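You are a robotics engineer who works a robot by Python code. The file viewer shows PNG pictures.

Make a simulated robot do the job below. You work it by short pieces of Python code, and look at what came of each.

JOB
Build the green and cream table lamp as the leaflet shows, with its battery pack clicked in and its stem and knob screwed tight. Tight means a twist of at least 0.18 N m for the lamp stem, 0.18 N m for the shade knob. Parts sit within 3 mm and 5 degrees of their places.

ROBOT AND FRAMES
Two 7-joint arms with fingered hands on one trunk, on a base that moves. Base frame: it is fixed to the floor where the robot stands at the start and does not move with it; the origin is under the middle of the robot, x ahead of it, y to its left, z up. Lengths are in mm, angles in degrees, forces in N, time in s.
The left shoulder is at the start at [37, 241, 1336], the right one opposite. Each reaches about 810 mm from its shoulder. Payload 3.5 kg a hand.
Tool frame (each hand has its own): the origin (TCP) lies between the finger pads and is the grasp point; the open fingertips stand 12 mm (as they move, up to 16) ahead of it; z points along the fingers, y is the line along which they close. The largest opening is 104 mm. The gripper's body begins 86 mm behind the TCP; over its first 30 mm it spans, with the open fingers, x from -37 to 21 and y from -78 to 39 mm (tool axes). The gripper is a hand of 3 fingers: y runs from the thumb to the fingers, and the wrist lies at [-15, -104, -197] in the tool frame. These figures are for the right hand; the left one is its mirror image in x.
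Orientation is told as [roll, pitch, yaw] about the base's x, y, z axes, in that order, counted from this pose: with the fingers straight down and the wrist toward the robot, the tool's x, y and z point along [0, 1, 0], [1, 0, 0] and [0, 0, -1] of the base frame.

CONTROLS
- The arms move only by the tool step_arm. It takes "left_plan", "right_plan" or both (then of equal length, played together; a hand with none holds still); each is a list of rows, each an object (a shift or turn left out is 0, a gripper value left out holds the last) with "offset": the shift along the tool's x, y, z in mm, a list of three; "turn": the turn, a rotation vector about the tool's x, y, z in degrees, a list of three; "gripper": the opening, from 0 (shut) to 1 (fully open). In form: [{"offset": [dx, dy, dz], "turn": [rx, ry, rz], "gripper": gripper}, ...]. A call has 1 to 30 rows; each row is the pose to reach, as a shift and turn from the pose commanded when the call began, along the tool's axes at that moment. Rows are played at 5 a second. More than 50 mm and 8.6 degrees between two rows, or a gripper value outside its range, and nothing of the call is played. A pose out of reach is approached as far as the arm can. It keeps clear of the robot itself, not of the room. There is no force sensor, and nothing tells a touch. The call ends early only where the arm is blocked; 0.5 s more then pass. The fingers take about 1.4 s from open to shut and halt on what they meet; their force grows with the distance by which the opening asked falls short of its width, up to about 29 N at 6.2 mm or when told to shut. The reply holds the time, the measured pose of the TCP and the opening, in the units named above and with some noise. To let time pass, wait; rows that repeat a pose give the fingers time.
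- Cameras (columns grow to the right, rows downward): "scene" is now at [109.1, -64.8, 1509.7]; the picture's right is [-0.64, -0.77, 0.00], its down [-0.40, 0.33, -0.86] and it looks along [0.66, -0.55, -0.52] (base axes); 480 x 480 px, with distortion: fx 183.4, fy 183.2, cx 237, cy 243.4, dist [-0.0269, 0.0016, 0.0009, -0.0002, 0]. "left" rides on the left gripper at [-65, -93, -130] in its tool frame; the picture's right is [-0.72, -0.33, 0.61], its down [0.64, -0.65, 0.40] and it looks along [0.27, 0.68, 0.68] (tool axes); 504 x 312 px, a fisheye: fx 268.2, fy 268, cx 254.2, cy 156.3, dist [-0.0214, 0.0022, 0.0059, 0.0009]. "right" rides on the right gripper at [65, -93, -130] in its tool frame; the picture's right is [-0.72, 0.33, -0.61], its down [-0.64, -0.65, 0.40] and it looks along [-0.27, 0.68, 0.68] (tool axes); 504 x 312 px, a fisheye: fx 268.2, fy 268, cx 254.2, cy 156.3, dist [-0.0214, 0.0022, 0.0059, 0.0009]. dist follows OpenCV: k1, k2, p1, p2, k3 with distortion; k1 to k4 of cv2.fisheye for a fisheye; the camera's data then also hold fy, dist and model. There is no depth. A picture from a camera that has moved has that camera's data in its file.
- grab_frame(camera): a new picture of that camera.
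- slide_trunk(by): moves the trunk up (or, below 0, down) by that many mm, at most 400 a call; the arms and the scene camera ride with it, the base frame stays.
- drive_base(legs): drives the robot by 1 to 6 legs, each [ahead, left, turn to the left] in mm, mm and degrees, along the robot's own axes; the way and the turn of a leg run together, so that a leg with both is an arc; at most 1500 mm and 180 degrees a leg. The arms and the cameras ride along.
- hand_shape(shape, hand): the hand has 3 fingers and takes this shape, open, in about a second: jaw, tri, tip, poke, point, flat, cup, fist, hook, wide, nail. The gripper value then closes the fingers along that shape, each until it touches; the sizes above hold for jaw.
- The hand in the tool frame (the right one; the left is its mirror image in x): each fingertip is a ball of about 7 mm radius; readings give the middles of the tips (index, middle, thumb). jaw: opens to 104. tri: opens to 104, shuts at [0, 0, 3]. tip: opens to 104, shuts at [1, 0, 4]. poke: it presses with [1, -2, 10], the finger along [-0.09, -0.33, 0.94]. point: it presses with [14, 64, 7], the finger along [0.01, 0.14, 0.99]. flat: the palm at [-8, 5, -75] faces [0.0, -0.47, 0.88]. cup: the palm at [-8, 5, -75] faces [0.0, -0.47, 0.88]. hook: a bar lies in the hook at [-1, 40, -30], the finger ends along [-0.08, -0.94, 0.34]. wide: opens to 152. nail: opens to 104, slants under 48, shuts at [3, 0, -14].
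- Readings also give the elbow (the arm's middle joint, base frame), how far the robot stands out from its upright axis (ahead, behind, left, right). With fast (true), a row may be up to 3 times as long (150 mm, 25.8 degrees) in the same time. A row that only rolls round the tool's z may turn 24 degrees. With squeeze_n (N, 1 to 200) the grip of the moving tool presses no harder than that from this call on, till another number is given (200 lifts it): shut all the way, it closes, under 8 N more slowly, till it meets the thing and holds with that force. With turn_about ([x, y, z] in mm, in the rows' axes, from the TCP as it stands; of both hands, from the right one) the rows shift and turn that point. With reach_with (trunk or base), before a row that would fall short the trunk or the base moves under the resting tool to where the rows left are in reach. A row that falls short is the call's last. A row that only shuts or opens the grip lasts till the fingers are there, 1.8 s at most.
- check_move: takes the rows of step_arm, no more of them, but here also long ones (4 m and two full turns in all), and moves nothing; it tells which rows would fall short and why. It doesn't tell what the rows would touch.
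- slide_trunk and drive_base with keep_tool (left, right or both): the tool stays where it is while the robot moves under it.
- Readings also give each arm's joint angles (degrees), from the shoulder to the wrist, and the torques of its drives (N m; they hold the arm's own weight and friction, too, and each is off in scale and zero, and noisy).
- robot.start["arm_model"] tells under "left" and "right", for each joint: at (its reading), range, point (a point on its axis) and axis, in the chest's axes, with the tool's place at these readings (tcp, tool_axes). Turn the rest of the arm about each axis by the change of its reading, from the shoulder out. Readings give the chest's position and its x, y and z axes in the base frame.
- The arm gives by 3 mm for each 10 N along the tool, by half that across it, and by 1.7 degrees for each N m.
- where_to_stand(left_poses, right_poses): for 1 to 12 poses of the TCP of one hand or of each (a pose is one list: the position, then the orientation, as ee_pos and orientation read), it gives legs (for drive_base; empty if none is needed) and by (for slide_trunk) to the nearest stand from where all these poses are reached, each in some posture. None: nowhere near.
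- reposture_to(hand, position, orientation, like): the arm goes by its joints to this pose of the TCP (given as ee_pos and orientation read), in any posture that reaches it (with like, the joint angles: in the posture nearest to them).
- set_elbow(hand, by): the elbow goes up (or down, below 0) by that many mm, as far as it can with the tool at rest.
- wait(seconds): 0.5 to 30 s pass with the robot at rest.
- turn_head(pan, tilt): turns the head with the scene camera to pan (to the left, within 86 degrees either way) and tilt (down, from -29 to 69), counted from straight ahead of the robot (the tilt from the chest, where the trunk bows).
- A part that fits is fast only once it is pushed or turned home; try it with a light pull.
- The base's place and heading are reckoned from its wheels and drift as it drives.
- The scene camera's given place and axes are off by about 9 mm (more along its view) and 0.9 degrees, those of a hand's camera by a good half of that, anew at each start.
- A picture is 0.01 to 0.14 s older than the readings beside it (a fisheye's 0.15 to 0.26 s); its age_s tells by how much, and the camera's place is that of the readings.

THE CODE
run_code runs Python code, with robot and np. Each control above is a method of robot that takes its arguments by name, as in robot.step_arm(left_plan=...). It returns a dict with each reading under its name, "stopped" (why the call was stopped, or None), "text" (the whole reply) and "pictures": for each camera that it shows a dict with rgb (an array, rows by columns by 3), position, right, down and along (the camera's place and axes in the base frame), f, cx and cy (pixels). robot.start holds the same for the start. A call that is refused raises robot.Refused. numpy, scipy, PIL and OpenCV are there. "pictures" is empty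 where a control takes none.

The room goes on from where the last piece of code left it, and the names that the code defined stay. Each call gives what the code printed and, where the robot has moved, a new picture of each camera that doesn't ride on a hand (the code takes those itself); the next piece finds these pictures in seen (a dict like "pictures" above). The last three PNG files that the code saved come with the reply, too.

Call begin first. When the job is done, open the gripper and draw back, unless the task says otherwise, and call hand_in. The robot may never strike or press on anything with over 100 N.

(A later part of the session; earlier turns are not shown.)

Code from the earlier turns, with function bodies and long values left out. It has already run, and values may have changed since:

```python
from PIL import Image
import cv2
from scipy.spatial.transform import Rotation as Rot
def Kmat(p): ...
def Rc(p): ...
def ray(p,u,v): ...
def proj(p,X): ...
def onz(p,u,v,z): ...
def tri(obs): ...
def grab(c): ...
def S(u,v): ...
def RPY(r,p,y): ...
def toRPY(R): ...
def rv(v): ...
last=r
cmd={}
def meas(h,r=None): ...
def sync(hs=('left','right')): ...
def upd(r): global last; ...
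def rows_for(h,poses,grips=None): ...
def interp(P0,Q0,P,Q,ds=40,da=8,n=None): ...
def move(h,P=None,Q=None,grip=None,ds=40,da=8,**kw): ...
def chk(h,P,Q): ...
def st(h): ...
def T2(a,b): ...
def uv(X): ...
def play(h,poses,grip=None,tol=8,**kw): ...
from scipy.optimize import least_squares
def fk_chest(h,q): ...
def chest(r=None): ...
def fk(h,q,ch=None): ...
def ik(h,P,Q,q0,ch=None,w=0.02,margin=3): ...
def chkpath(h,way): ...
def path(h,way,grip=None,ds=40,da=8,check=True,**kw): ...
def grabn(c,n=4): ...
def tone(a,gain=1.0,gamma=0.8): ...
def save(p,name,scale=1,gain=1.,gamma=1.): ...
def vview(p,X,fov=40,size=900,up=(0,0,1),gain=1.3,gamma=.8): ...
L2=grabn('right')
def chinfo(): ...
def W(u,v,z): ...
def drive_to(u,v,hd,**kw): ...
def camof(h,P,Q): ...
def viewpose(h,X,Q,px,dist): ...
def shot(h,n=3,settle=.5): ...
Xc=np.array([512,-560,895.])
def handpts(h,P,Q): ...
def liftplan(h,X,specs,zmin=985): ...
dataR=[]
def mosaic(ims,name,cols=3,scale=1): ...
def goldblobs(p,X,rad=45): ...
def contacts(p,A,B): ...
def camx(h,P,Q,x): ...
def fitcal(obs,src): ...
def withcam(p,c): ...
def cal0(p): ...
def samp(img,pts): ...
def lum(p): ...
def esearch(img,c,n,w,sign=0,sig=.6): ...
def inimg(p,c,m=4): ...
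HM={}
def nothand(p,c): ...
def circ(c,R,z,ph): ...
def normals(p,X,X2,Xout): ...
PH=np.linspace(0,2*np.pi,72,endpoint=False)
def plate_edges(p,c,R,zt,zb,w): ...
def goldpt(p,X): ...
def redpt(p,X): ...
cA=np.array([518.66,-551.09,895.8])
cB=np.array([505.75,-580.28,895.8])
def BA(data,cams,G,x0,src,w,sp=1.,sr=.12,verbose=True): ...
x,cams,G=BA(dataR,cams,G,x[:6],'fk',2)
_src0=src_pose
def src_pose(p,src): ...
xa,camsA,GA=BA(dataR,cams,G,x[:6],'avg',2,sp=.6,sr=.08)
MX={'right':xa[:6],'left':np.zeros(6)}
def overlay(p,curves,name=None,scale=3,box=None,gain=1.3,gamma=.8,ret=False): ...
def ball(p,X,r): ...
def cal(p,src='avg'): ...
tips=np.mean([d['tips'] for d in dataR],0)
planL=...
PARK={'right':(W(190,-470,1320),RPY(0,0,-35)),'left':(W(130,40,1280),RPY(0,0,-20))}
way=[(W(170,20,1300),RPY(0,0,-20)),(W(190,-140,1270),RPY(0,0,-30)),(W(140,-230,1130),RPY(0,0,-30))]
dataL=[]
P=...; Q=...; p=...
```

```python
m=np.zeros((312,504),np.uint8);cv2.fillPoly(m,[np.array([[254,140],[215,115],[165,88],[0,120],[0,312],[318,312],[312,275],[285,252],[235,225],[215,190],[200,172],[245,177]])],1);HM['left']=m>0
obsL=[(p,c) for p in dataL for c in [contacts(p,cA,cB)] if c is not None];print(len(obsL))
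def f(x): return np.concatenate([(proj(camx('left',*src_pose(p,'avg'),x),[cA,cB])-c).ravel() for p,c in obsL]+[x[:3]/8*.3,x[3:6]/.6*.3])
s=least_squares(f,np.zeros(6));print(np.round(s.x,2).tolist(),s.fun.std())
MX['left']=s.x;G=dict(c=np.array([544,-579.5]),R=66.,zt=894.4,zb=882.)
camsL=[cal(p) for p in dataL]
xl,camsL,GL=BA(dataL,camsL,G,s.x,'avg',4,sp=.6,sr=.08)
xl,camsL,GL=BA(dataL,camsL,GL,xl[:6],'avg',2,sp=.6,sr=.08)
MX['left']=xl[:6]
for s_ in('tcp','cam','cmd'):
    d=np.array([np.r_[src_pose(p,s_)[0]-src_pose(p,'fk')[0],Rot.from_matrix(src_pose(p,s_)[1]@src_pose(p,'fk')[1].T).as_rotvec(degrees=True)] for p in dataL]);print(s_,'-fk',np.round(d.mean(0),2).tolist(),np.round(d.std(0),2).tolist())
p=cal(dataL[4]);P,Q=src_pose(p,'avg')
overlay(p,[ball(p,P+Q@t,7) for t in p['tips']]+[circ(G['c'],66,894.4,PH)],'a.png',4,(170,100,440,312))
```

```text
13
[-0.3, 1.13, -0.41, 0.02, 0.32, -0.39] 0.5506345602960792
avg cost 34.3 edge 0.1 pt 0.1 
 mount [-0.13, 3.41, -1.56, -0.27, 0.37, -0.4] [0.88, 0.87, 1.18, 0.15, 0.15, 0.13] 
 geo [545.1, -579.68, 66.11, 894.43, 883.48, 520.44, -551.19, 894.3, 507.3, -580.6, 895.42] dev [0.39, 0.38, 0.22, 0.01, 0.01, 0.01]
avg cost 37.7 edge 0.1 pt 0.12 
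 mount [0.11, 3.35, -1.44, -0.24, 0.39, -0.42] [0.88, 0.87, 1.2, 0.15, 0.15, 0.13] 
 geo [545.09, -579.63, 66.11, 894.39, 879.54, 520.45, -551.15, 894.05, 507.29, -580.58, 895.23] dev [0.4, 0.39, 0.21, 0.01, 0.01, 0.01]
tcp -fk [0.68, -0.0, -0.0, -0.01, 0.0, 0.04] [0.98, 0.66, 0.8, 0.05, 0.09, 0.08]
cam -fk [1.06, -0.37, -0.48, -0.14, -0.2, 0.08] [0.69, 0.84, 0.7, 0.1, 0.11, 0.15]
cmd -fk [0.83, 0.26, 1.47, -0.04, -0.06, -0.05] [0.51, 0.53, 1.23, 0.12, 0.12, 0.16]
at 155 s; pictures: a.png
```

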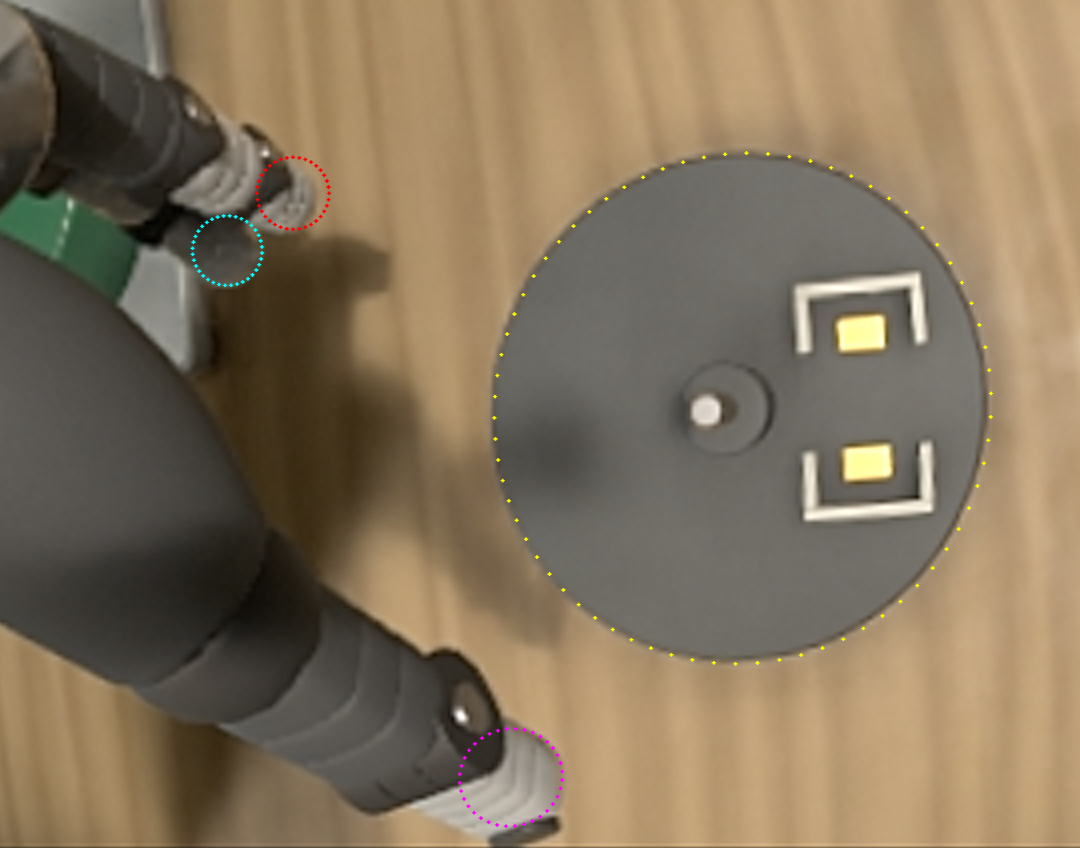

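```python
def ortho(p,C,z,half=40,res=.1,ang=0):
    g=np.arange(-half,half,res)+res/2;a,b=np.meshgrid(g,g)
    ex=np.array([np.cos(np.radians(ang)),np.sin(np.radians(ang))]);ey=np.array([-ex[1],ex[0]])
    XY=np.array(C[:2])+(-b)[...,None]*ex+(-a)[...,None]*ey   # up = ex, right = -ey
    m=proj(p,np.c_[XY.reshape(-1,2),np.zeros(a.size)+z]).reshape(a.shape+(2,)).astype(np.float32)
    return cv2.remap(p['rgb'].astype(np.float32),m[...,0],m[...,1],cv2.INTER_CUBIC)
mid=(np.array([519.35,-551.01])+[506.42,-580.33])/2;C0=np.array([543.97,-579.47]);angH=np.degrees(np.arctan2(*(C0-mid)[::-1]));print(angH,np.linalg.norm(C0-mid))
idx=[0,1,2,4,5,6,7,8,9,10,11,12]
for z in np.arange(898,908,1.):
    St=np.array([ortho(camsA[i],mid,z,36,.4,angH).mean(2) for i in idx]);St/=St.mean((1,2))[:,None,None];M=St.mean(0)
    print(z,np.round(np.percentile(M,95),3),end='; ')
ims=[]
for z in(902,904):
    M=np.mean([ortho(camsA[i],mid,z,36,.1,angH) for i in idx],0);ims.append(tone(M,1.2,.9))
mosaic(ims,'a.png',2)
ims=[]
for z in(918,944):
    M=np.mean([ortho(camsA[i],C0,z,18,.1,angH) for i in idx],0);ims.append(tone(M,1.8,.9))
p=camsA[5]
ims2=overlay(p,[circ(C0,11,918,PH[::2]),circ(C0,4,944,PH[::4]),circ(C0,66,882.4,PH),circ(C0,11,894.4,PH[::2])],'b.png',8,(195,25,305,145))
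```

```text
-23.93854196917527 34.01054579097491
898.0 1.813; 899.0 1.862; 900.0 1.914; 901.0 1.942; 902.0 1.949; 903.0 1.963; 904.0 1.962; 905.0 1.96; 906.0 1.935; 907.0 1.895;
at 155 s; pictures: a.png, b.png
```

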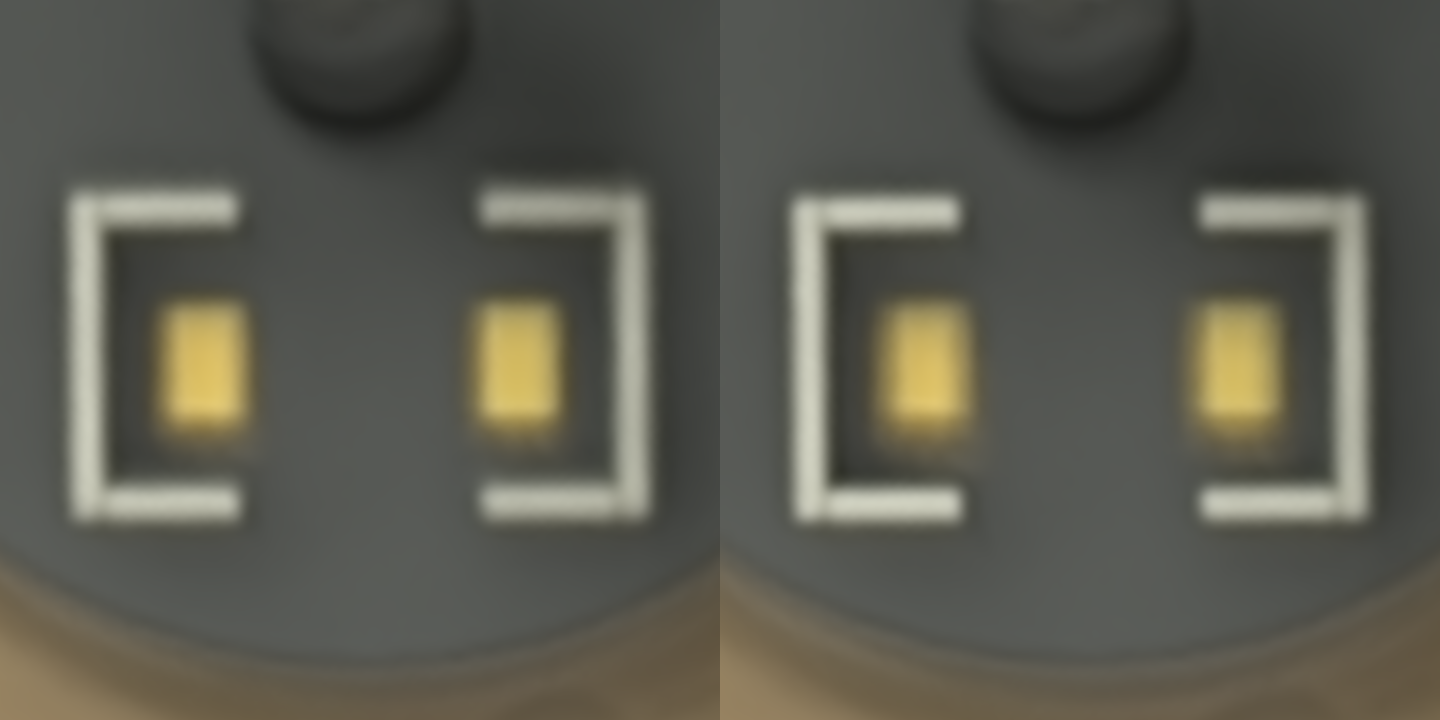

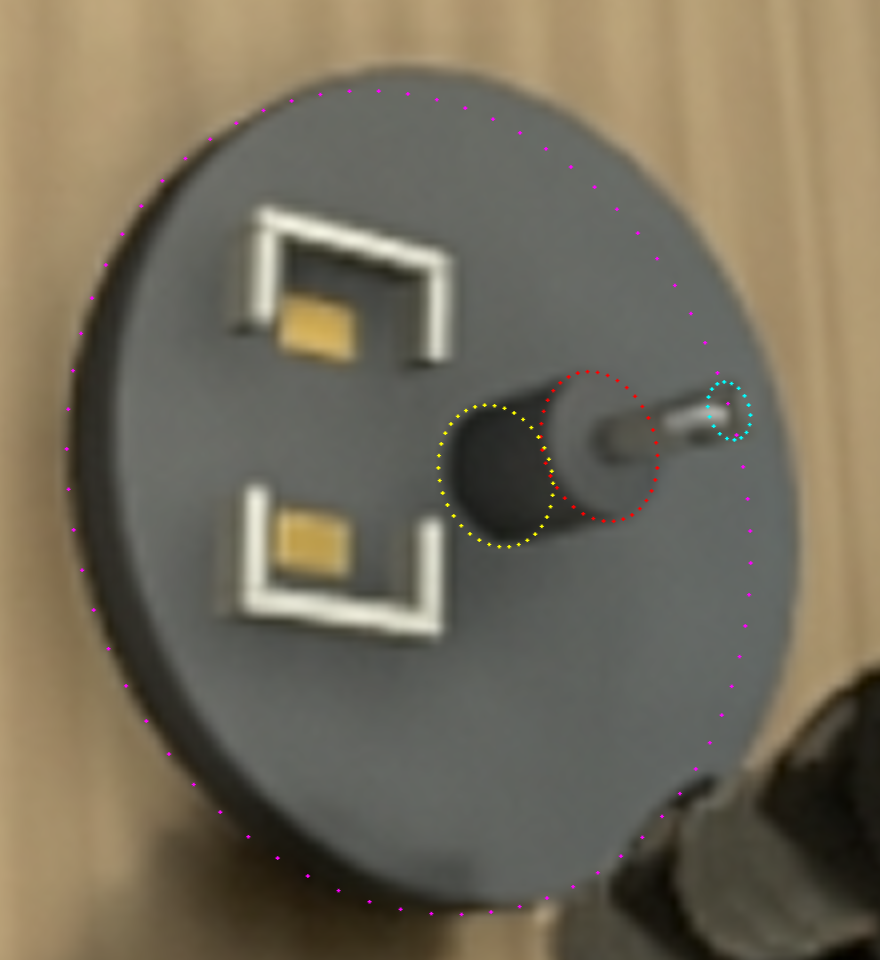

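```python
def tr(h,way,**kw): return path(h,[(W(*p),RPY(*o)) for p,o in way],**kw)
tr('left',[((150,-200,1130),(0,0,-35)),((170,-80,1200),(0,0,-30))]);st('left')
tr('right',[((120,-400,1290),(0,0,-45))]);a1=cal(shot('right'))
tr('right',[((20,-430,1230),(0,-5,-25))]);a2=cal(shot('right'));st('right')
save(a1,'a.png',2,1.2,.8);save(a2,'b.png',2,1.2,.8)
```

```text
left pos [ 621.  -400.3 1196.5] rpy [ -0.3   0.  -30. ] open 103.5 q [101.8  58.9 -87.9 140.2  64.1 -87.5  82.6] elbow [620.5, -66.5, 1376.0] t 159.2
Traceback (most recent call last):
  File "code32", line 5, in <module>
    tr('right',[((20,-430,1230),(0,-5,-25))]);a2=cal(shot('right'));st('right')
    ~~^^^^^^^^^^^^^^^^^^^^^^^^^^^^^^^^^^^^^^^
  File "code32", line 2, in tr
    def tr(h,way,**kw): return path(h,[(W(*p),RPY(*o)) for p,o in way],**kw)
                               ~~~~^^^^^^^^^^^^^^^^^^^^^^^^^^^^^^^^^^^^^^^^^
  File "code12", line 7, in path
    if not t.startswith('every row'): raise RuntimeError(t)
                                      ^^^^^^^^^^^^^^^^^^^^^
RuntimeError: right hand would fall short: row 1 (row 1: joint 4 at its end (1 is at the shoulder); short by 30.0 mm and 5.0 degrees; the last pose is in reach with the trunk moved by -100.0 mm; with reach_with the robot looks for a place from which the rows are in reach)
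at 162 s; pictures: scene
```

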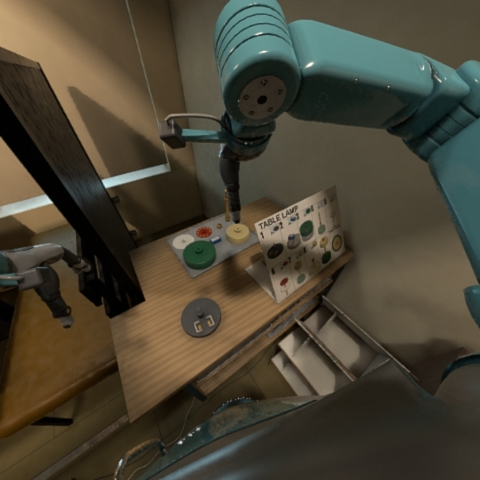

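```python
tr('right',[((200,-380,1200),(0,0,-70))]);a2=cal(shot('right'));st('right')
a3=cal(shot('left'))
save(a1,'a.png',2,1.2,.8);save(a2,'b.png',2,1.2,.8);save(a3,'c.png',2,1.2,.8)
```

```text
right pos [ 573.1 -702.  1200.2] rpy [  0.    0.1 -70. ] open 95.3 q [ 106.1   16.   -96.8   95.4   69.6 -102.5  114.8] elbow [314.8, -792.6, 1411.9] t 166.0
at 168 s; pictures: scene, a.png, b.png, c.png
```

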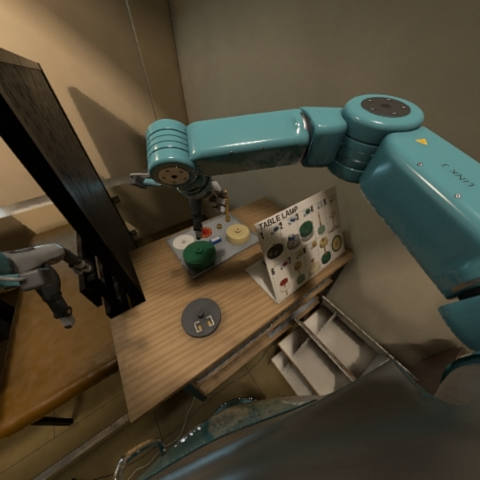

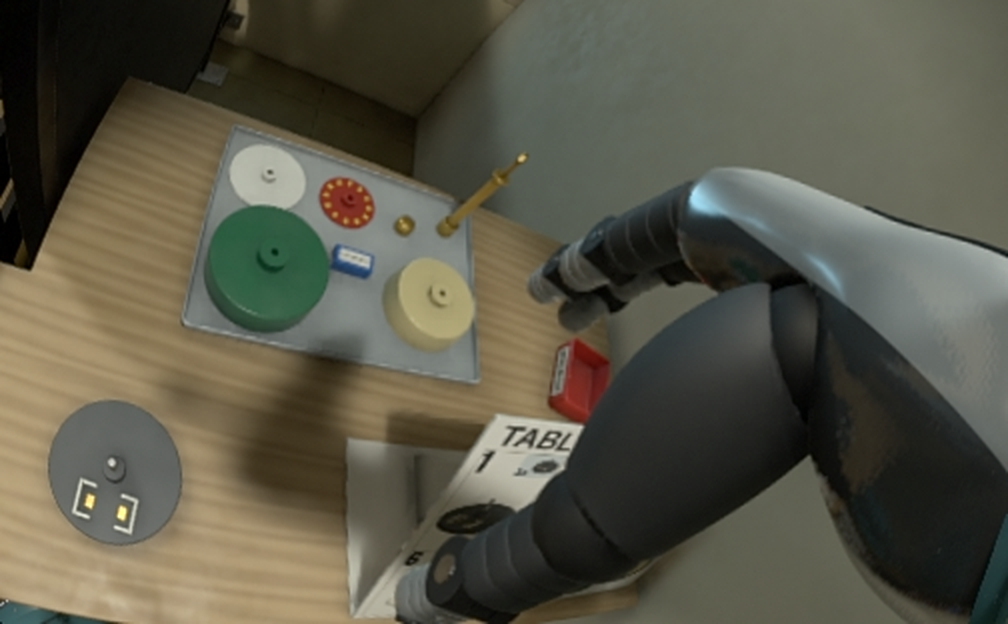

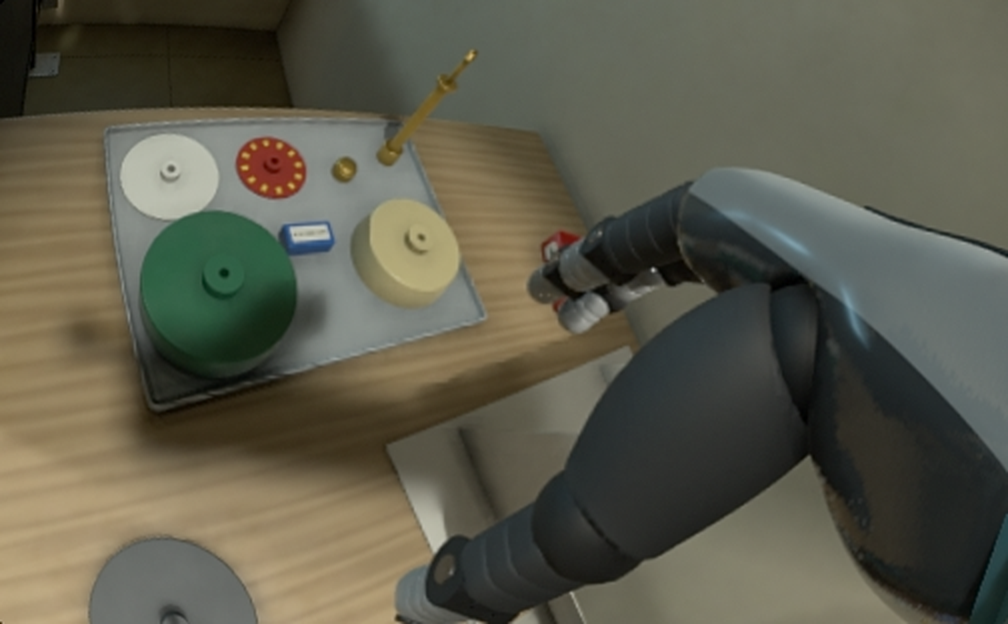

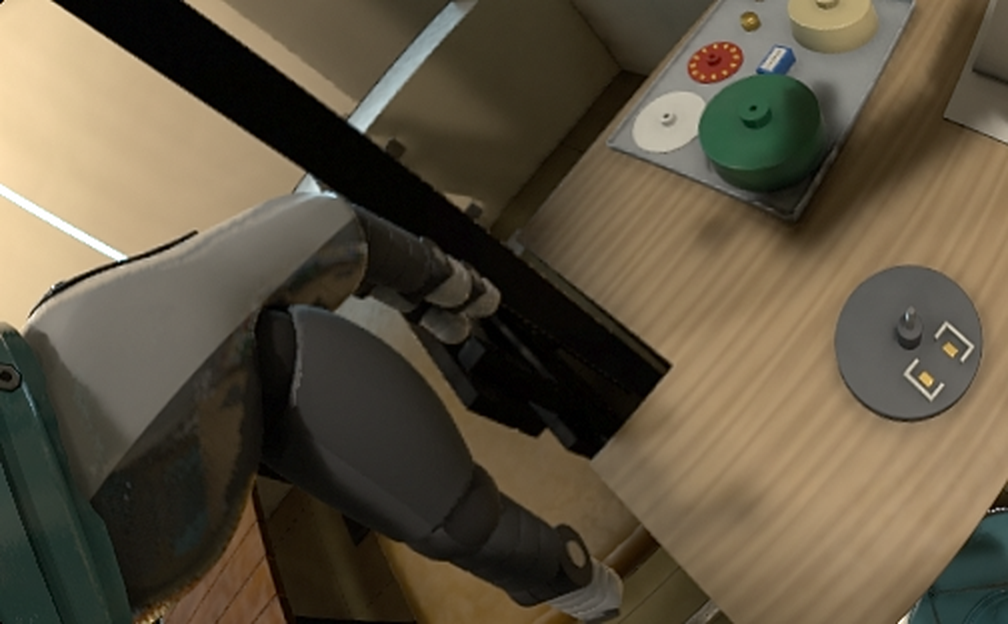

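```python
def T(*obs,s=2):
    return tri([(p,u/s-.5+.5/s,v/s-.5+.5/s) for p,u,v in obs])
sc=grab('scene')
pts={}
for n,o in dict(green=[(a1,275,252),(a2,224,273),(a3,753,108)],white=[(a1,270,173),(a2,171,169),(a3,667,117)],red=[(a1,351,198),(a2,274,161),(a3,713,58)],cream=[(a1,442,294),(a2,421,237)],stemtop=[(a1,524,156),(a2,475,53)],collar=[(a1,501,177),(a2,446,82)],knob=[(a1,404,225),(a2,344,169),(a3,750,20)],bat=[(a1,354,259),(a2,310,233),(a3,774,59)],trayFL=[(a1,182,323),(a2,152,410),(a3,797,218)],trayFR=[(a1,479,381),(a2,487,318)],trayBL=[(a1,234,125),(a2,104,128),(a3,607,144)],notch=[(a1,30,270),(a3,671,368)],leafbase=[(a1,348,438),(a2,386,445),(a3,945,119)],leaftop=[(a1,497,414),(sc,254*2,223*2)]).items():
    X,e=T(*o);pts[n]=X;print(n,X,uv(X),e)
vb=vview(cal(dict(L2,hand='right'),'cam'),[370,-860,1080],60,1100)
mosaic([vview(a2,pts['green']-[0,0,20],30,600)['rgb'],vview(a2,(pts['white']+pts['red'])/2,30,600)['rgb'],vview(a2,pts['cream']-[0,0,20],26,600)['rgb'],vview(a2,pts['collar']-[0,0,55],34,600)['rgb']],'a.png',2)
```

```text
green [ 743.9 -759.1  939.1] [ 379.9 -392.3  939.1] [array([-0.1, -0.1]), array([ 0.1, -0. ]), array([0.1, 0.1])]
white [ 880.4 -776.3  895.1] [ 516.2 -373.1  895.1] [array([ 0.1, -0.1]), array([-0. ,  0.1]), array([-0.,  0.])]
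red [ 855.2 -886.7  892.8] [ 520.7 -486.2  892.8] [array([-0.1,  0.3]), array([0.2, 0. ]), array([-0.3, -0.1])]
cream [ 704.2 -969.2  927.2] [ 396.6 -605.4  927.2] [array([ 0.1, -0.1]), array([-0.1,  0.1])]
stemtop [  817.  -1021.2  1075.3] [ 519.2 -626.  1075.3] [array([ 0.1, -0.1]), array([-0. ,  0.1])]
collar [  826.7 -1033.8  1018.9] [ 531.8 -635.6 1018.9] [array([ 0. , -0.1]), array([-0. ,  0.1])]
knob [ 816.2 -954.6  901.3] [ 500.9 -561.9  901.3] [array([-0.1, -0.1]), array([0.4, 0.2]), array([-0.2,  0.1])]
bat [ 758.  -869.3  907.8] [ 422.4 -494.9  907.8] [array([ 0.2, -0.4]), array([-0.1,  0.4]), array([0. , 0.1])]
trayFL [ 681.7 -661.9  898.3] [ 294.5 -314.7  898.3] [array([0.1, 0.6]), array([1.1, 1.1]), array([-1.8, -0.1])]
trayFR [  597.9 -1013.2   897.8] [ 305.6 -675.7  897.8] [array([-0.2,  0.1]), array([ 0.1, -0.2])]
trayBL [ 953.5 -728.8  893.6] [ 574.2 -308.   893.6] [array([-0.1,  0.1]), array([0.3, 0.2]), array([-0.3, -0. ])]
notch [ 752.5 -491.   874.6] [ 318.  -131.3  874.6] [array([ 0. , -0.1]), array([0.1, 0. ])]
leafbase [ 553.1 -831.4  878.6] [ 214.8 -512.   878.6] [array([0. , 0.7]), array([0.3, 0.2]), array([-0.9, -0.2])]
leaftop [ 515.1 -836.  1134.4] [ 179.3 -526.4 1134.4] [array([4.6, 0.3]), array([-1.5,  1.4])]
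at 170 s; pictures: a.png
```

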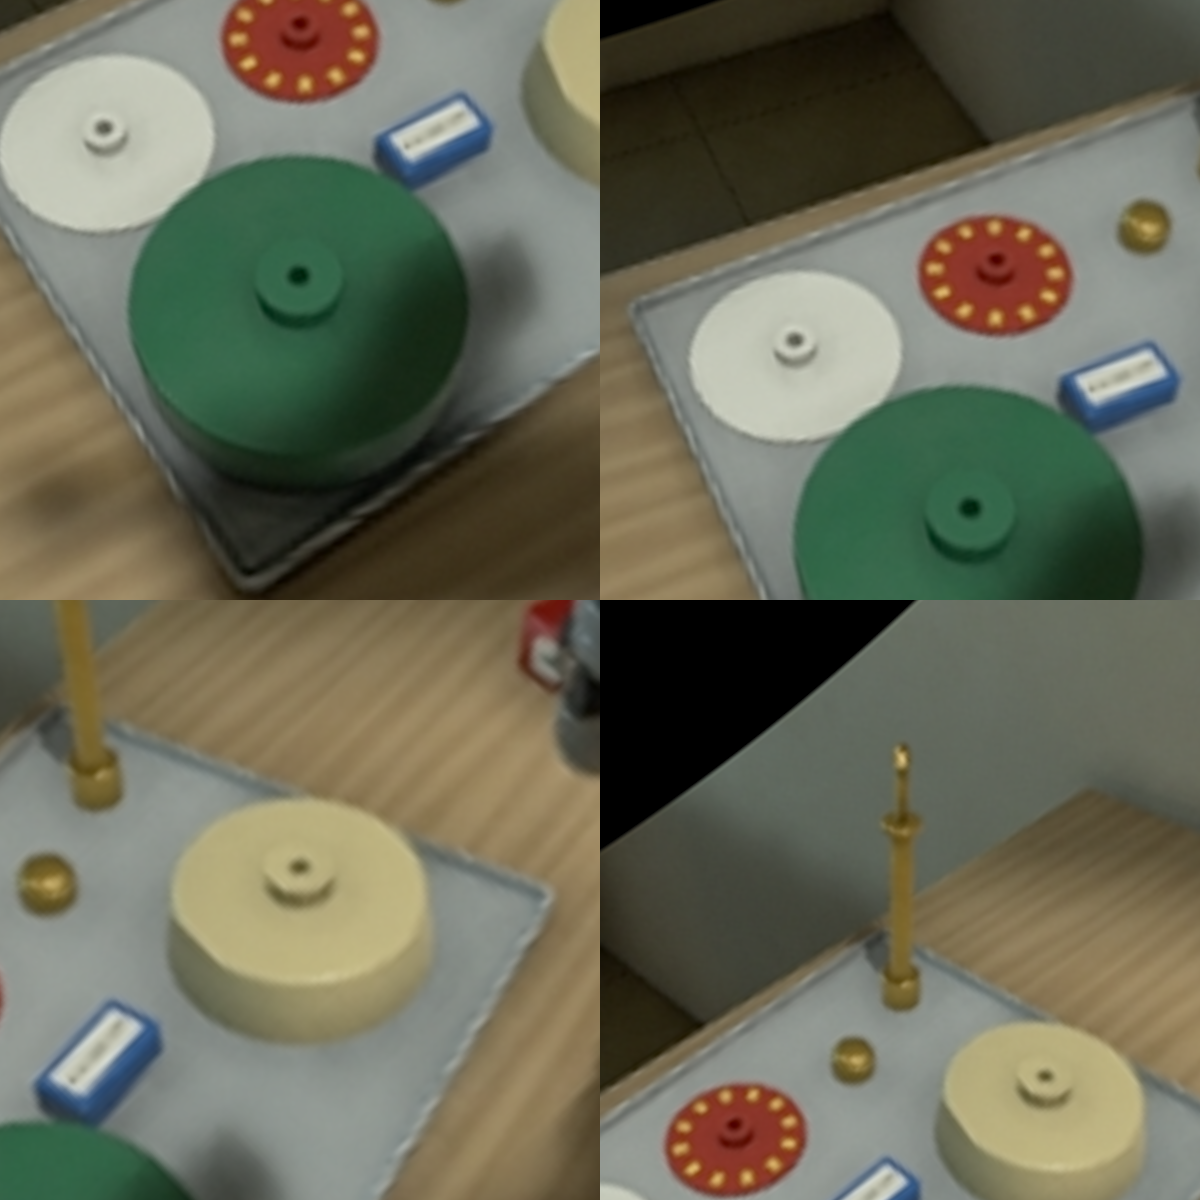

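```python
L2c=cal(dict(L2,hand='right',cmd=None,q=None),'cam')
X,e=T((a1,497,414),(L2c,407,15));print('leaftop',X,uv(X),e)
X2,e=T((a1,356,617),(L2c,144,310));print('leafBL',X2,uv(X2),e)
LT=uv(X)
def segpts(a,b,n=12): return a+(b-a)*np.linspace(0,1,n)[:,None]
def d_leaf(x):
    # leaflet as a prism: triangle in (u,z), v from -505 to -880
    u,v,z=uv(x);tri_=np.array([[15,882],[LT[0],LT[2]],[215,882]],np.float32)
    d2=max(0,-cv2.pointPolygonTest(tri_,(float(u),float(z)),True));dv=max(0,v+505,-880-v)
    return np.hypot(d2,dv)
def d_part(x):
    u,v,z=uv(x);return np.hypot(max(0,316-u),max(0,-131-v,v+5))
def clear(h,q=None,verbose=True):
    P,Q,J=fk(h,last[h+'_joint angles'] if q is None else q)
    arm=np.r_[segpts(J[1],J[3]),segpts(J[3],J[5])];hp=handpts(h,P,Q)
    r=(min(map(d_leaf,arm))-60,min(map(d_leaf,hp))-25,min(map(d_part,arm))-60,min(map(d_part,hp))-25)
    if verbose: print(h,'clear leaf arm/hand %.0f %.0f  partition arm/hand %.0f %.0f'%r,'tcp',uv(P),'elbow',uv(J[3]),'shoulder',uv(J[1]))
    return min(r)
clear('right');clear('left')
tr('right',[((290,-420,1180),(0,0,-60))]);clear('right');st('right')
```

```text
leaftop [ 514.3 -815.7 1148.6] [ 173.2 -507.  1148.6] [array([-0.3,  0.1]), array([ 0.3, -0. ])]
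leafBL [ 368.4 -781.9  891.5] [  23.6 -512.6  891.5] [array([-0.5,  0.5]), array([0.8, 0. ])]
right clear leaf arm/hand 235 72  partition arm/hand 195 153 tcp [ 201.8 -380.2 1200.4] elbow [ -24.1 -537.9 1411.4] shoulder [-288.3 -405.7 1344.5]
left clear leaf arm/hand 478 385  partition arm/hand 184 55 tcp [ 168.2  -77.9 1195.7] elbow [  79.6  242.6 1374.9] shoulder [-158.1   57.3 1344.5]
right clear leaf arm/hand 193 126  partition arm/hand 191 158 tcp [ 293.8 -420.8 1181.2] elbow [ -14.5 -527.  1390. ] shoulder [-288.  -406.1 1341.1]
right pos [ 651.7 -763.2 1181.4] rpy [  0.2  -0.1 -60. ] open 95.3 q [102.8  13.4 -99.3  73.2  64.4 -85.6  90.4] elbow [325.2, -785.1, 1390.0] t 173.0
at 173 s; pictures: scene
```

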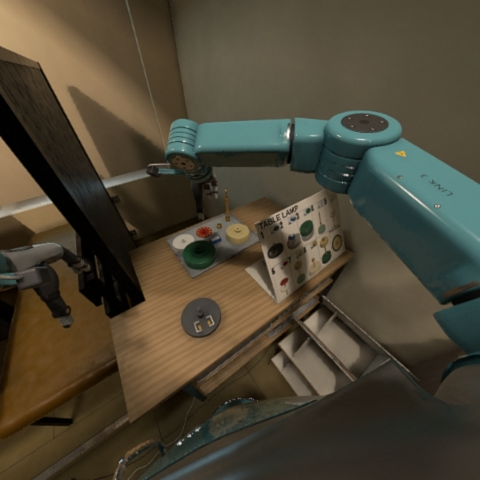

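```python
def turn_to(hd,keep='right'):
    h0=last['robot x, y, heading'][2]
    kw={'keep_tool':keep} if keep else {}
    r=upd(robot.drive_base(legs=[[0.,0.,float(hd-h0)]],**kw));x,y,h0=r['robot x, y, heading'];print('base at',uv(np.array([x,y,0]))[:2],h0);sync()
    if r['stopped']: raise RuntimeError(r['stopped'])
turn_to(0);clear('right');clear('left');st('right')
turn_to(28);clear('right');clear('left');st('right')
upd(robot.turn_head(pan=-55,tilt=45))
```

```text
base at [-256.6 -164.4] 0.1
right clear leaf arm/hand 178 129  partition arm/hand 186 153 tcp [ 295.2 -416.1 1181.1] elbow [  61.7 -590.6 1383.7] shoulder [-160.1 -387.5 1347.3]
left clear leaf arm/hand 640 577  partition arm/hand 317 214 tcp [  62.9  129.3 1197.1] elbow [-179.5  357.7 1377. ] shoulder [-287.6   76.3 1347.4]
right pos [ 654.7 -760.9 1180.3] rpy [  0.   -0.2 -59.4] open 95.3 q [ 107.4   62.5 -102.6  111.9   61.1  -99.5  105.6] elbow [387.6, -865.9, 1385.4] t 179.9
base at [-258.4 -164.2] 28.4
right clear leaf arm/hand 132 131  partition arm/hand 185 152 tcp [ 295.8 -414.9 1181.3] elbow [  68.  -584.  1311.6] shoulder [ -67.1 -315.7 1350.8]
left clear leaf arm/hand 742 706  partition arm/hand 488 446 tcp [-113.5  245.  1197. ] elbow [-435.   332.8 1378.8] shoulder [-398.    33.5 1350.8]
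right pos [ 656.6 -758.1 1180.5] rpy [ -0.4  -0.1 -59. ] open 95.3 q [ 114.   113.6  -99.1  133.8   53.2 -112.2   96.1] elbow [393.4, -863.1, 1312.2] t 184.3
at 186 s; pictures: scene
```

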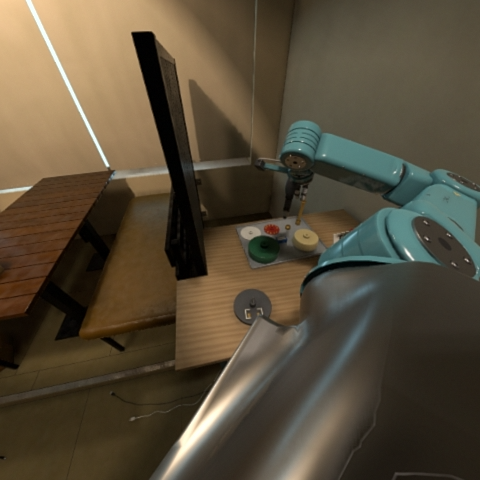

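```python
def spath(h,way,step=3,minc=25,grip=None,ds=30,da=7,**kw):
    t=chkpath(h,way)
    if not t.startswith('every row'): raise RuntimeError(t)
    P0,Q0=cmd[h];ps=[]
    for P,Q in way:
        P=np.array(P,float);ps+=interp(P0,Q0,P,Q,ds,da);P0,Q0=P,Q
    i=0
    while i<len(ps):
        c=clear(h,verbose=False)
        n=step if c>70 else 1
        play(h,ps[i:i+n],grip,**kw);i+=n
        c2=clear(h,verbose=False)
        if c2<minc and c2<c: clear(h);raise RuntimeError('clearance low')
    clear(h)
def str_(h,way,**kw): return spath(h,[(W(*p),RPY(*o)) for p,o in way],**kw)
str_('right',[((400,-490,1120),(0,0,-60))]);st('right');b1=cal(shot('right'))
str_('right',[((400,-520,1060),(0,0,-90))]);st('right');b2=cal(shot('right'))
save(b1,'a.png',2,1.2,.8);save(b2,'b.png',2,1.2,.8)
```

```text
right clear leaf arm/hand 115 160  partition arm/hand 239 225 tcp [ 402.6 -492.1 1121. ] elbow [  81.7 -579.1 1327.1] shoulder [ -66.7 -316.3 1353.3]
right pos [ 739.8 -859.9 1122.5] rpy [  0.    0.2 -60. ] open 95.3 q [ 106.3  110.  -105.6  103.9   48.3  -84.8   85. ] elbow [405.7, -860.0, 1327.4] t 190.1
right clear leaf arm/hand 101 174  partition arm/hand 233 258 tcp [ 400.9 -520.7 1060.4] elbow [ 121.3 -551.6 1333.3] shoulder [ -67.8 -315.6 1352.2]
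right pos [ 731.4 -888.2 1060.3] rpy [ -0.1   0.1 -90.1] open 95.3 q [ 104.4  100.2 -117.4   90.2   53.2  -88.6  114.4] elbow [453.3, -844.9, 1330.6] t 193.2
at 194 s; pictures: scene, a.png, b.png
```

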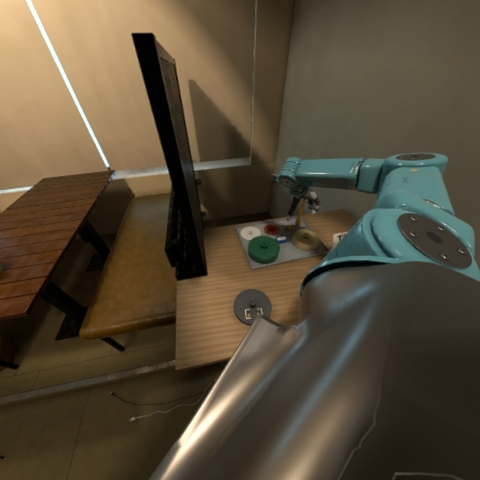

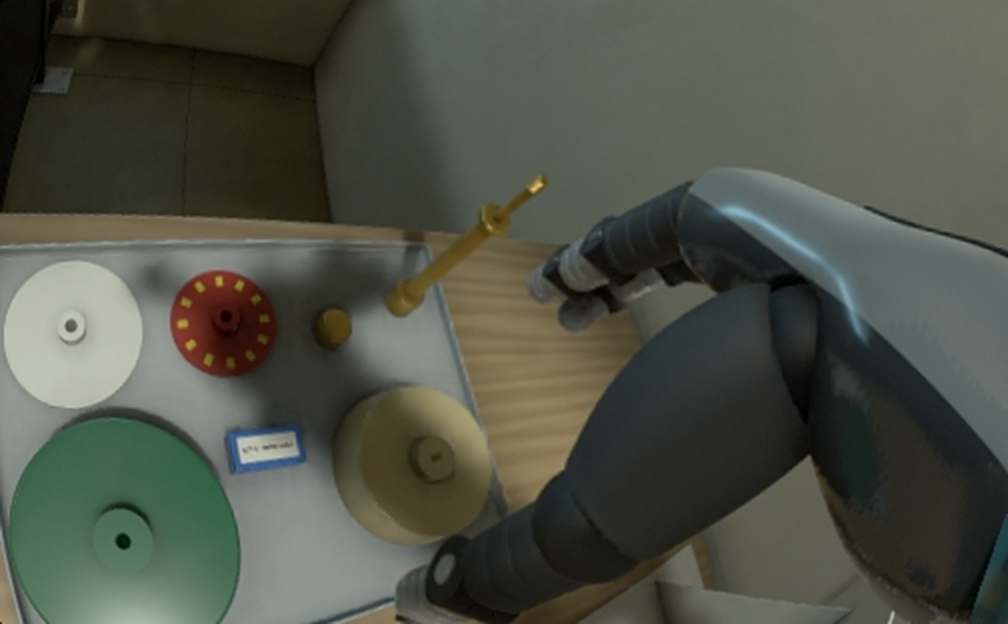

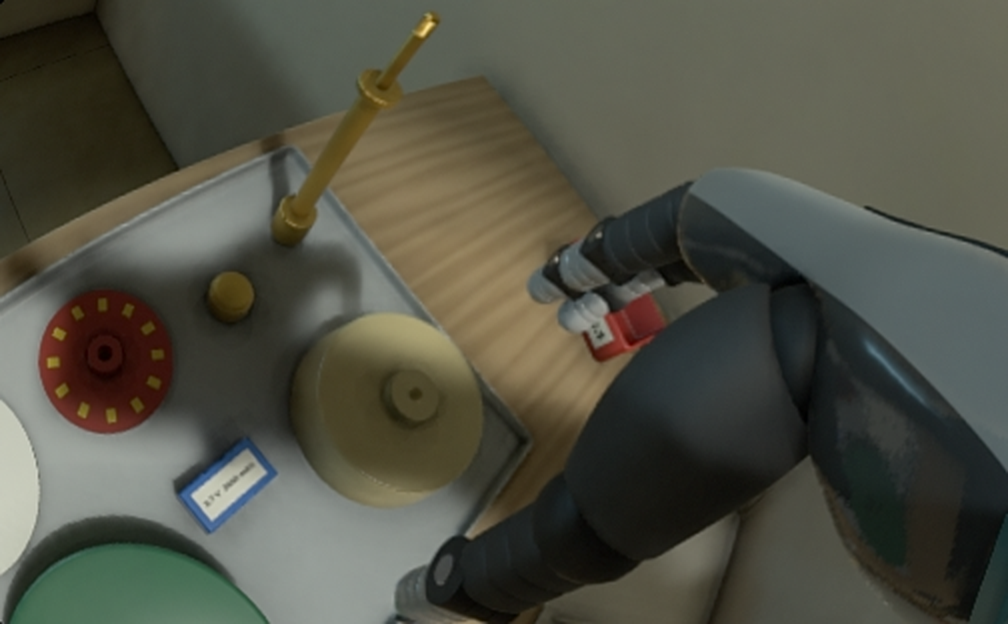

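```python
for n,o in dict(green=[(b1,123,541),(a2,224,273)],red=[(b1,227,316),(b2,104,353)],cream=[(b1,436,457),(b2,415,393)],stemtop=[(b1,543,180),(b2,431,18)],knob=[(b1,337,325),(b2,233,292)],bat=[(b1,268,448),(b2,228,485)],c1=[(b1,229,431),(b2,179,494)],c2=[(b1,298,425),(b2,247,437)],c3=[(b1,306,460),(b2,277,473)],c4=[(b1,235,473),(b2,211,533)]).items():
    X,e=T(*o);pts[n]=X;print(n,X,uv(X),e)
def grid(im,res,step=10):
    im=im.copy();n=im.shape[0];c=n//2
    for k in range(-20,21):
        x=int(round(c+k*step/res))
        if 0<=x<n:
            im[x,::6]=(255,255,0) if k else (255,0,0);im[::6,x]=(255,255,0) if k else (255,0,0)
    return im
mosaic([grid(tone(ortho(p,pts['bat'],pts['bat'][2],35,.1,-15),1.3,.8),.1) for p in(b1,b2)],'a.png',2)
```

```text
green [ 748.6 -749.9  947.2] [ 382.  -382.1  947.2] [array([7.9, 4.9]), array([-5.2, -2.8])]
red [ 865.5 -862.1  908.1] [ 524.3 -459.8  908.1] [array([-0.3, -0.2]), array([0.5, 0.1])]
cream [ 721.7 -953.3  929.1] [ 409.4 -585.4  929.1] [array([ 0., -0.]), array([-0.,  0.])]
stemtop [  845.8 -1018.9  1066.1] [ 546.3 -616.2 1066.1] [array([-0. ,  0.2]), array([-0. , -0.3])]
knob [ 836.6 -939.3  907.2] [ 516.6 -541.8  907.2] [array([-0.2, -0. ]), array([ 0.2, -0.1])]
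bat [ 774.7 -853.5  908.1] [ 434.4 -475.2  908.1] [array([-0.5, -0.1]), array([ 0.7, -0.2])]
c1 [ 792.4 -832.5  915.6] [ 445.9 -450.4  915.6] [array([-0.1, -0.1]), array([ 0.2, -0. ])]
c2 [ 780.8 -880.5  906.1] [ 447.4 -499.7  906.1] [array([-0.2, -0. ]), array([ 0.3, -0.1])]
c3 [ 757.8 -874.4  908. ] [ 423.5 -499.9  908. ] [array([-0.1, -0. ]), array([ 0.2, -0.1])]
c4 [ 768.5 -828.1  900.9] [ 421.7 -452.4  900.9] [array([-0.1, -0. ]), array([ 0.2, -0. ])]
at 194 s; pictures: a.png
```

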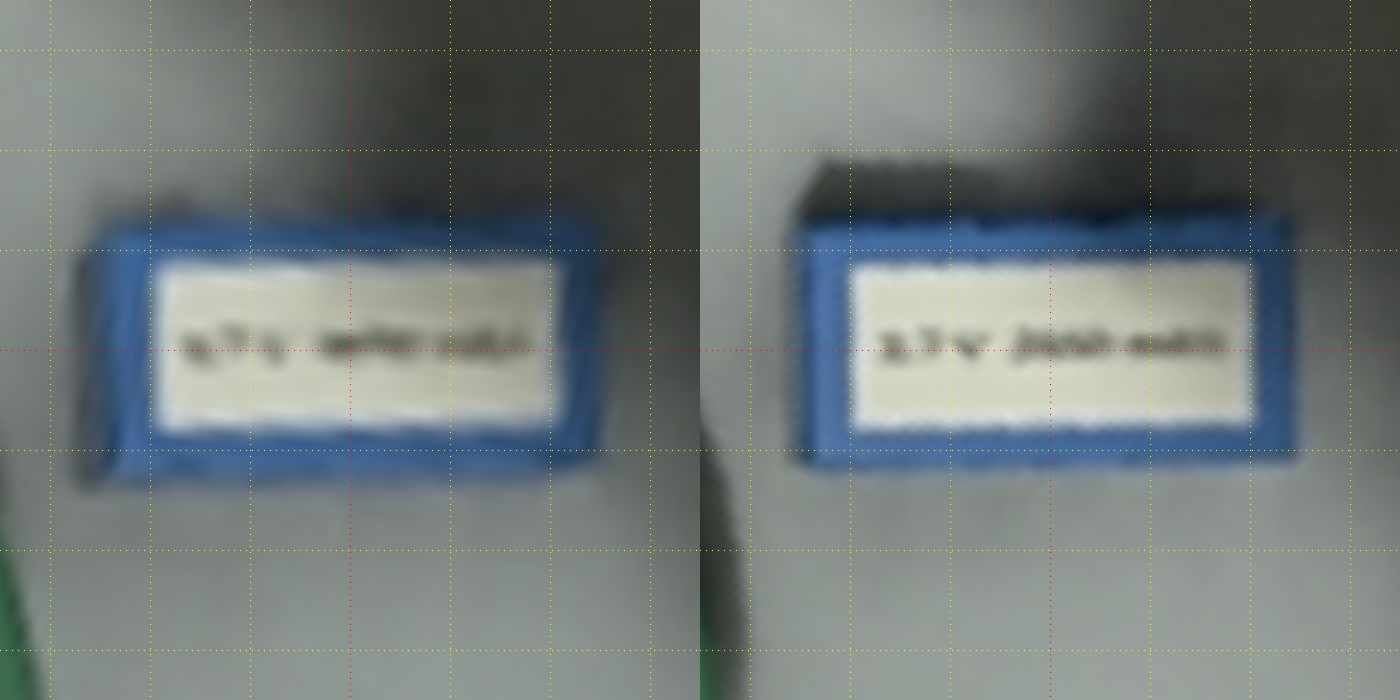

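```python
def resync(h):
    # set my record of the commanded pose to the best estimate of the actual one (free air only)
    P,Q=now(h);cmd[h]=(P,Q)
def now(h):
    Pf,Qf,_=fk(h,last[h+'_joint angles']);Pt,Qt=meas(h)
    return .65*Pf+.35*Pt,Rot.from_matrix([Qf,Qt]).mean([.65,.35]).as_matrix()
def shot(h,n=3,settle=.5,_shot=shot):
    return cal(_shot(h,n,settle))|{'raw':None}
_shot0=shot.__defaults__[2]
def look(h,n=3,settle=.5):
    p=_shot0(h,n,settle);P,Q=src_pose(p,'avg');p=cal(p);p['pose']=(P,Q);return p
B=pts['bat']
spath('right',[(np.r_[B[:2],1030],RPY(0,0,-45)),(np.r_[B[:2],985],RPY(0,0,-14.3))],grip=.45)
b3=look('right');st('right');print(b3['tips'],b3['pose'][0]-cmd['right'][0])
save(b3,'a.png',2,1.2,.8)
```

```text
right clear leaf arm/hand 56 139  partition arm/hand 301 256 tcp [ 437.9 -475.1  985.1] elbow [ 106.9 -564.7 1330.5] shoulder [ -65.  -315.7 1345.9]
right pos [ 776.3 -853.1  985.4] rpy [  0.   -0.2 -14.3] open 46.3 q [  92.3  103.4 -122.6   85.6   59.4  -26.4   50. ] elbow [436.1, -853.6, 1331.3] t 202.1
[[  6.   30.2   4.1]
 [-10.9  29.6   5. ]
 [ -0.3 -30.8   3. ]] [ 2.3 -0.1  0.5]
at 202 s; pictures: scene, a.png
```

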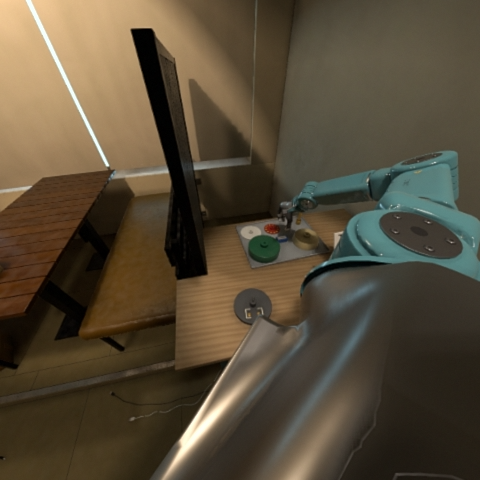

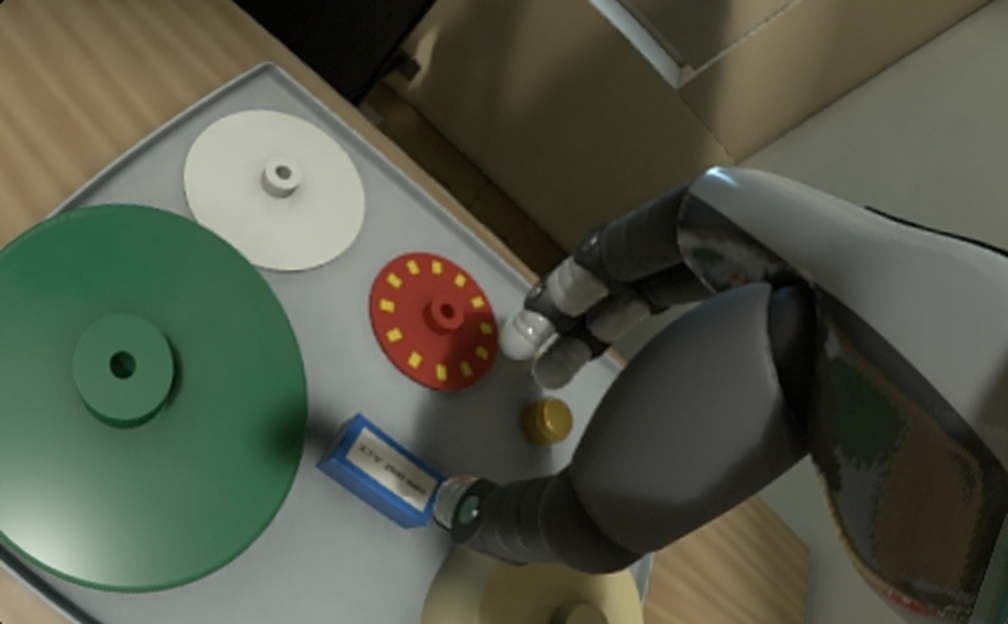

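```python
r=upd(robot.set_elbow(hand='right',by=60));clear('right');st('right')
def rectpts(c,ang,a,b,z,n=8,m=.8):
    # returns points on the 4 sides, a point further along, a point outward
    e1=np.array([np.cos(np.radians(ang)),np.sin(np.radians(ang))]);e2=np.array([-e1[1],e1[0]]);t=np.linspace(-m,m,n)[:,None]
    X=[];T_=[];N=[]
    for d,o,hd,ho in((e1,e2,a,b),(-e1,e2,a,b),(e2,e1,b,a),(-e2,e1,b,a)):
        X.append(c[:2]+d*hd+o*ho*t);T_.append(np.tile(o,(n,1)));N.append(np.tile(d,(n,1)))
    f=lambda A,z_:np.c_[np.concatenate(A),np.zeros(4*n)+z_]
    X=f(X,z);return X,X+.1*f(T_,0),X+.5*f(N,0)
def fitcurves(views,model,x0,free,ws=(3,1.5,1.),feat=None,sign=0,smin=3,prior=None,mask=None,verbose=True):
    # model(x,p)-> X, Xtangent, Xout, visible
    x=np.array(x0,float);free=list(free)
    for w in ws:
        M=[]
        for p in views:
            X,Xt,Xo,vis=model(x,p);a,n=normals(p,X,Xt,Xo)
            img=p['rgb'] if feat is None else feat(p)
            m,s=esearch(img,a,n,w,sign);ok=vis&inimg(p,a)&(s>smin)
            if mask is not None: ok&=mask(p,a,X)
            M.append((ok,m,n))
        def f(y):
            xx=x.copy();xx[free]=y
            r=[((proj(p,model(xx,p)[0][ok])-m[ok])*n[ok]).sum(1) for p,(ok,m,n) in zip(views,M) if ok.any()]
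            if prior is not None: r.append(prior(xx))
            return np.concatenate(r)
        s=least_squares(f,x[free],loss='cauchy',f_scale=.3);x[free]=s.x
    try: sd=np.sqrt(np.diag(np.linalg.inv(s.jac.T@s.jac)))*.25
    except Exception: sd=np.zeros(len(free))
    if verbose: print('fit',np.round(x,2).tolist(),'sd',np.round(sd,2).tolist(),'n',len(s.fun),'med',np.median(abs(s.fun)).round(2),'inl',(abs(s.fun)<.5).mean().round(2))
    return x,[m[ok] for ok,m,n in M]
def labmodel(x,p):
    X,Xt,Xo=rectpts(x[:2],x[3],x[4],x[5],x[2]);return X,Xt,Xo,np.ones(len(X),bool)
xb,ms=fitcurves([b1,b2,b3],labmodel,[774.7,-853.5,907,-14.3,8,20],range(6),feat=lambda p:p['rgb'][...,0],sign=-1)
ims=[]
for p in (b2,b3):
    c=proj(p,np.r_[xb[:3]])[0]
    ims.append(overlay(p,[labmodel(xb,p)[0],rectpts(xb[:2],xb[3],12,25,xb[2]-.3,m=1)[0],rectpts(xb[:2],xb[3],12,25,xb[2]-20.3,m=1)[0]],scale=8,box=(int(c[0])-45,int(c[1])-40,int(c[0])+45,int(c[1])+40),ret=True))
mosaic(ims,'a.png',2)
```

```text
right clear leaf arm/hand 62 138  partition arm/hand 300 255 tcp [ 436.8 -474.5  985.8] elbow [ 114.2 -558.  1345.8] shoulder [ -67.2 -315.7 1359. ]
right pos [ 776.3 -852.7  985.8] rpy [  0.   -0.2 -14.4] open 46.3 q [  88.1  101.  -122.9   83.9   57.4  -23.    54.9] elbow [444.5, -849.1, 1345.2] t 204.2
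fit [774.82, -854.9, 904.87, -14.26, 8.19, 20.46] sd [0.07, 0.12, 0.24, 0.27, 0.05, 0.11] n 89 med 0.21 inl 0.78
at 204 s; pictures: scene, a.png
```

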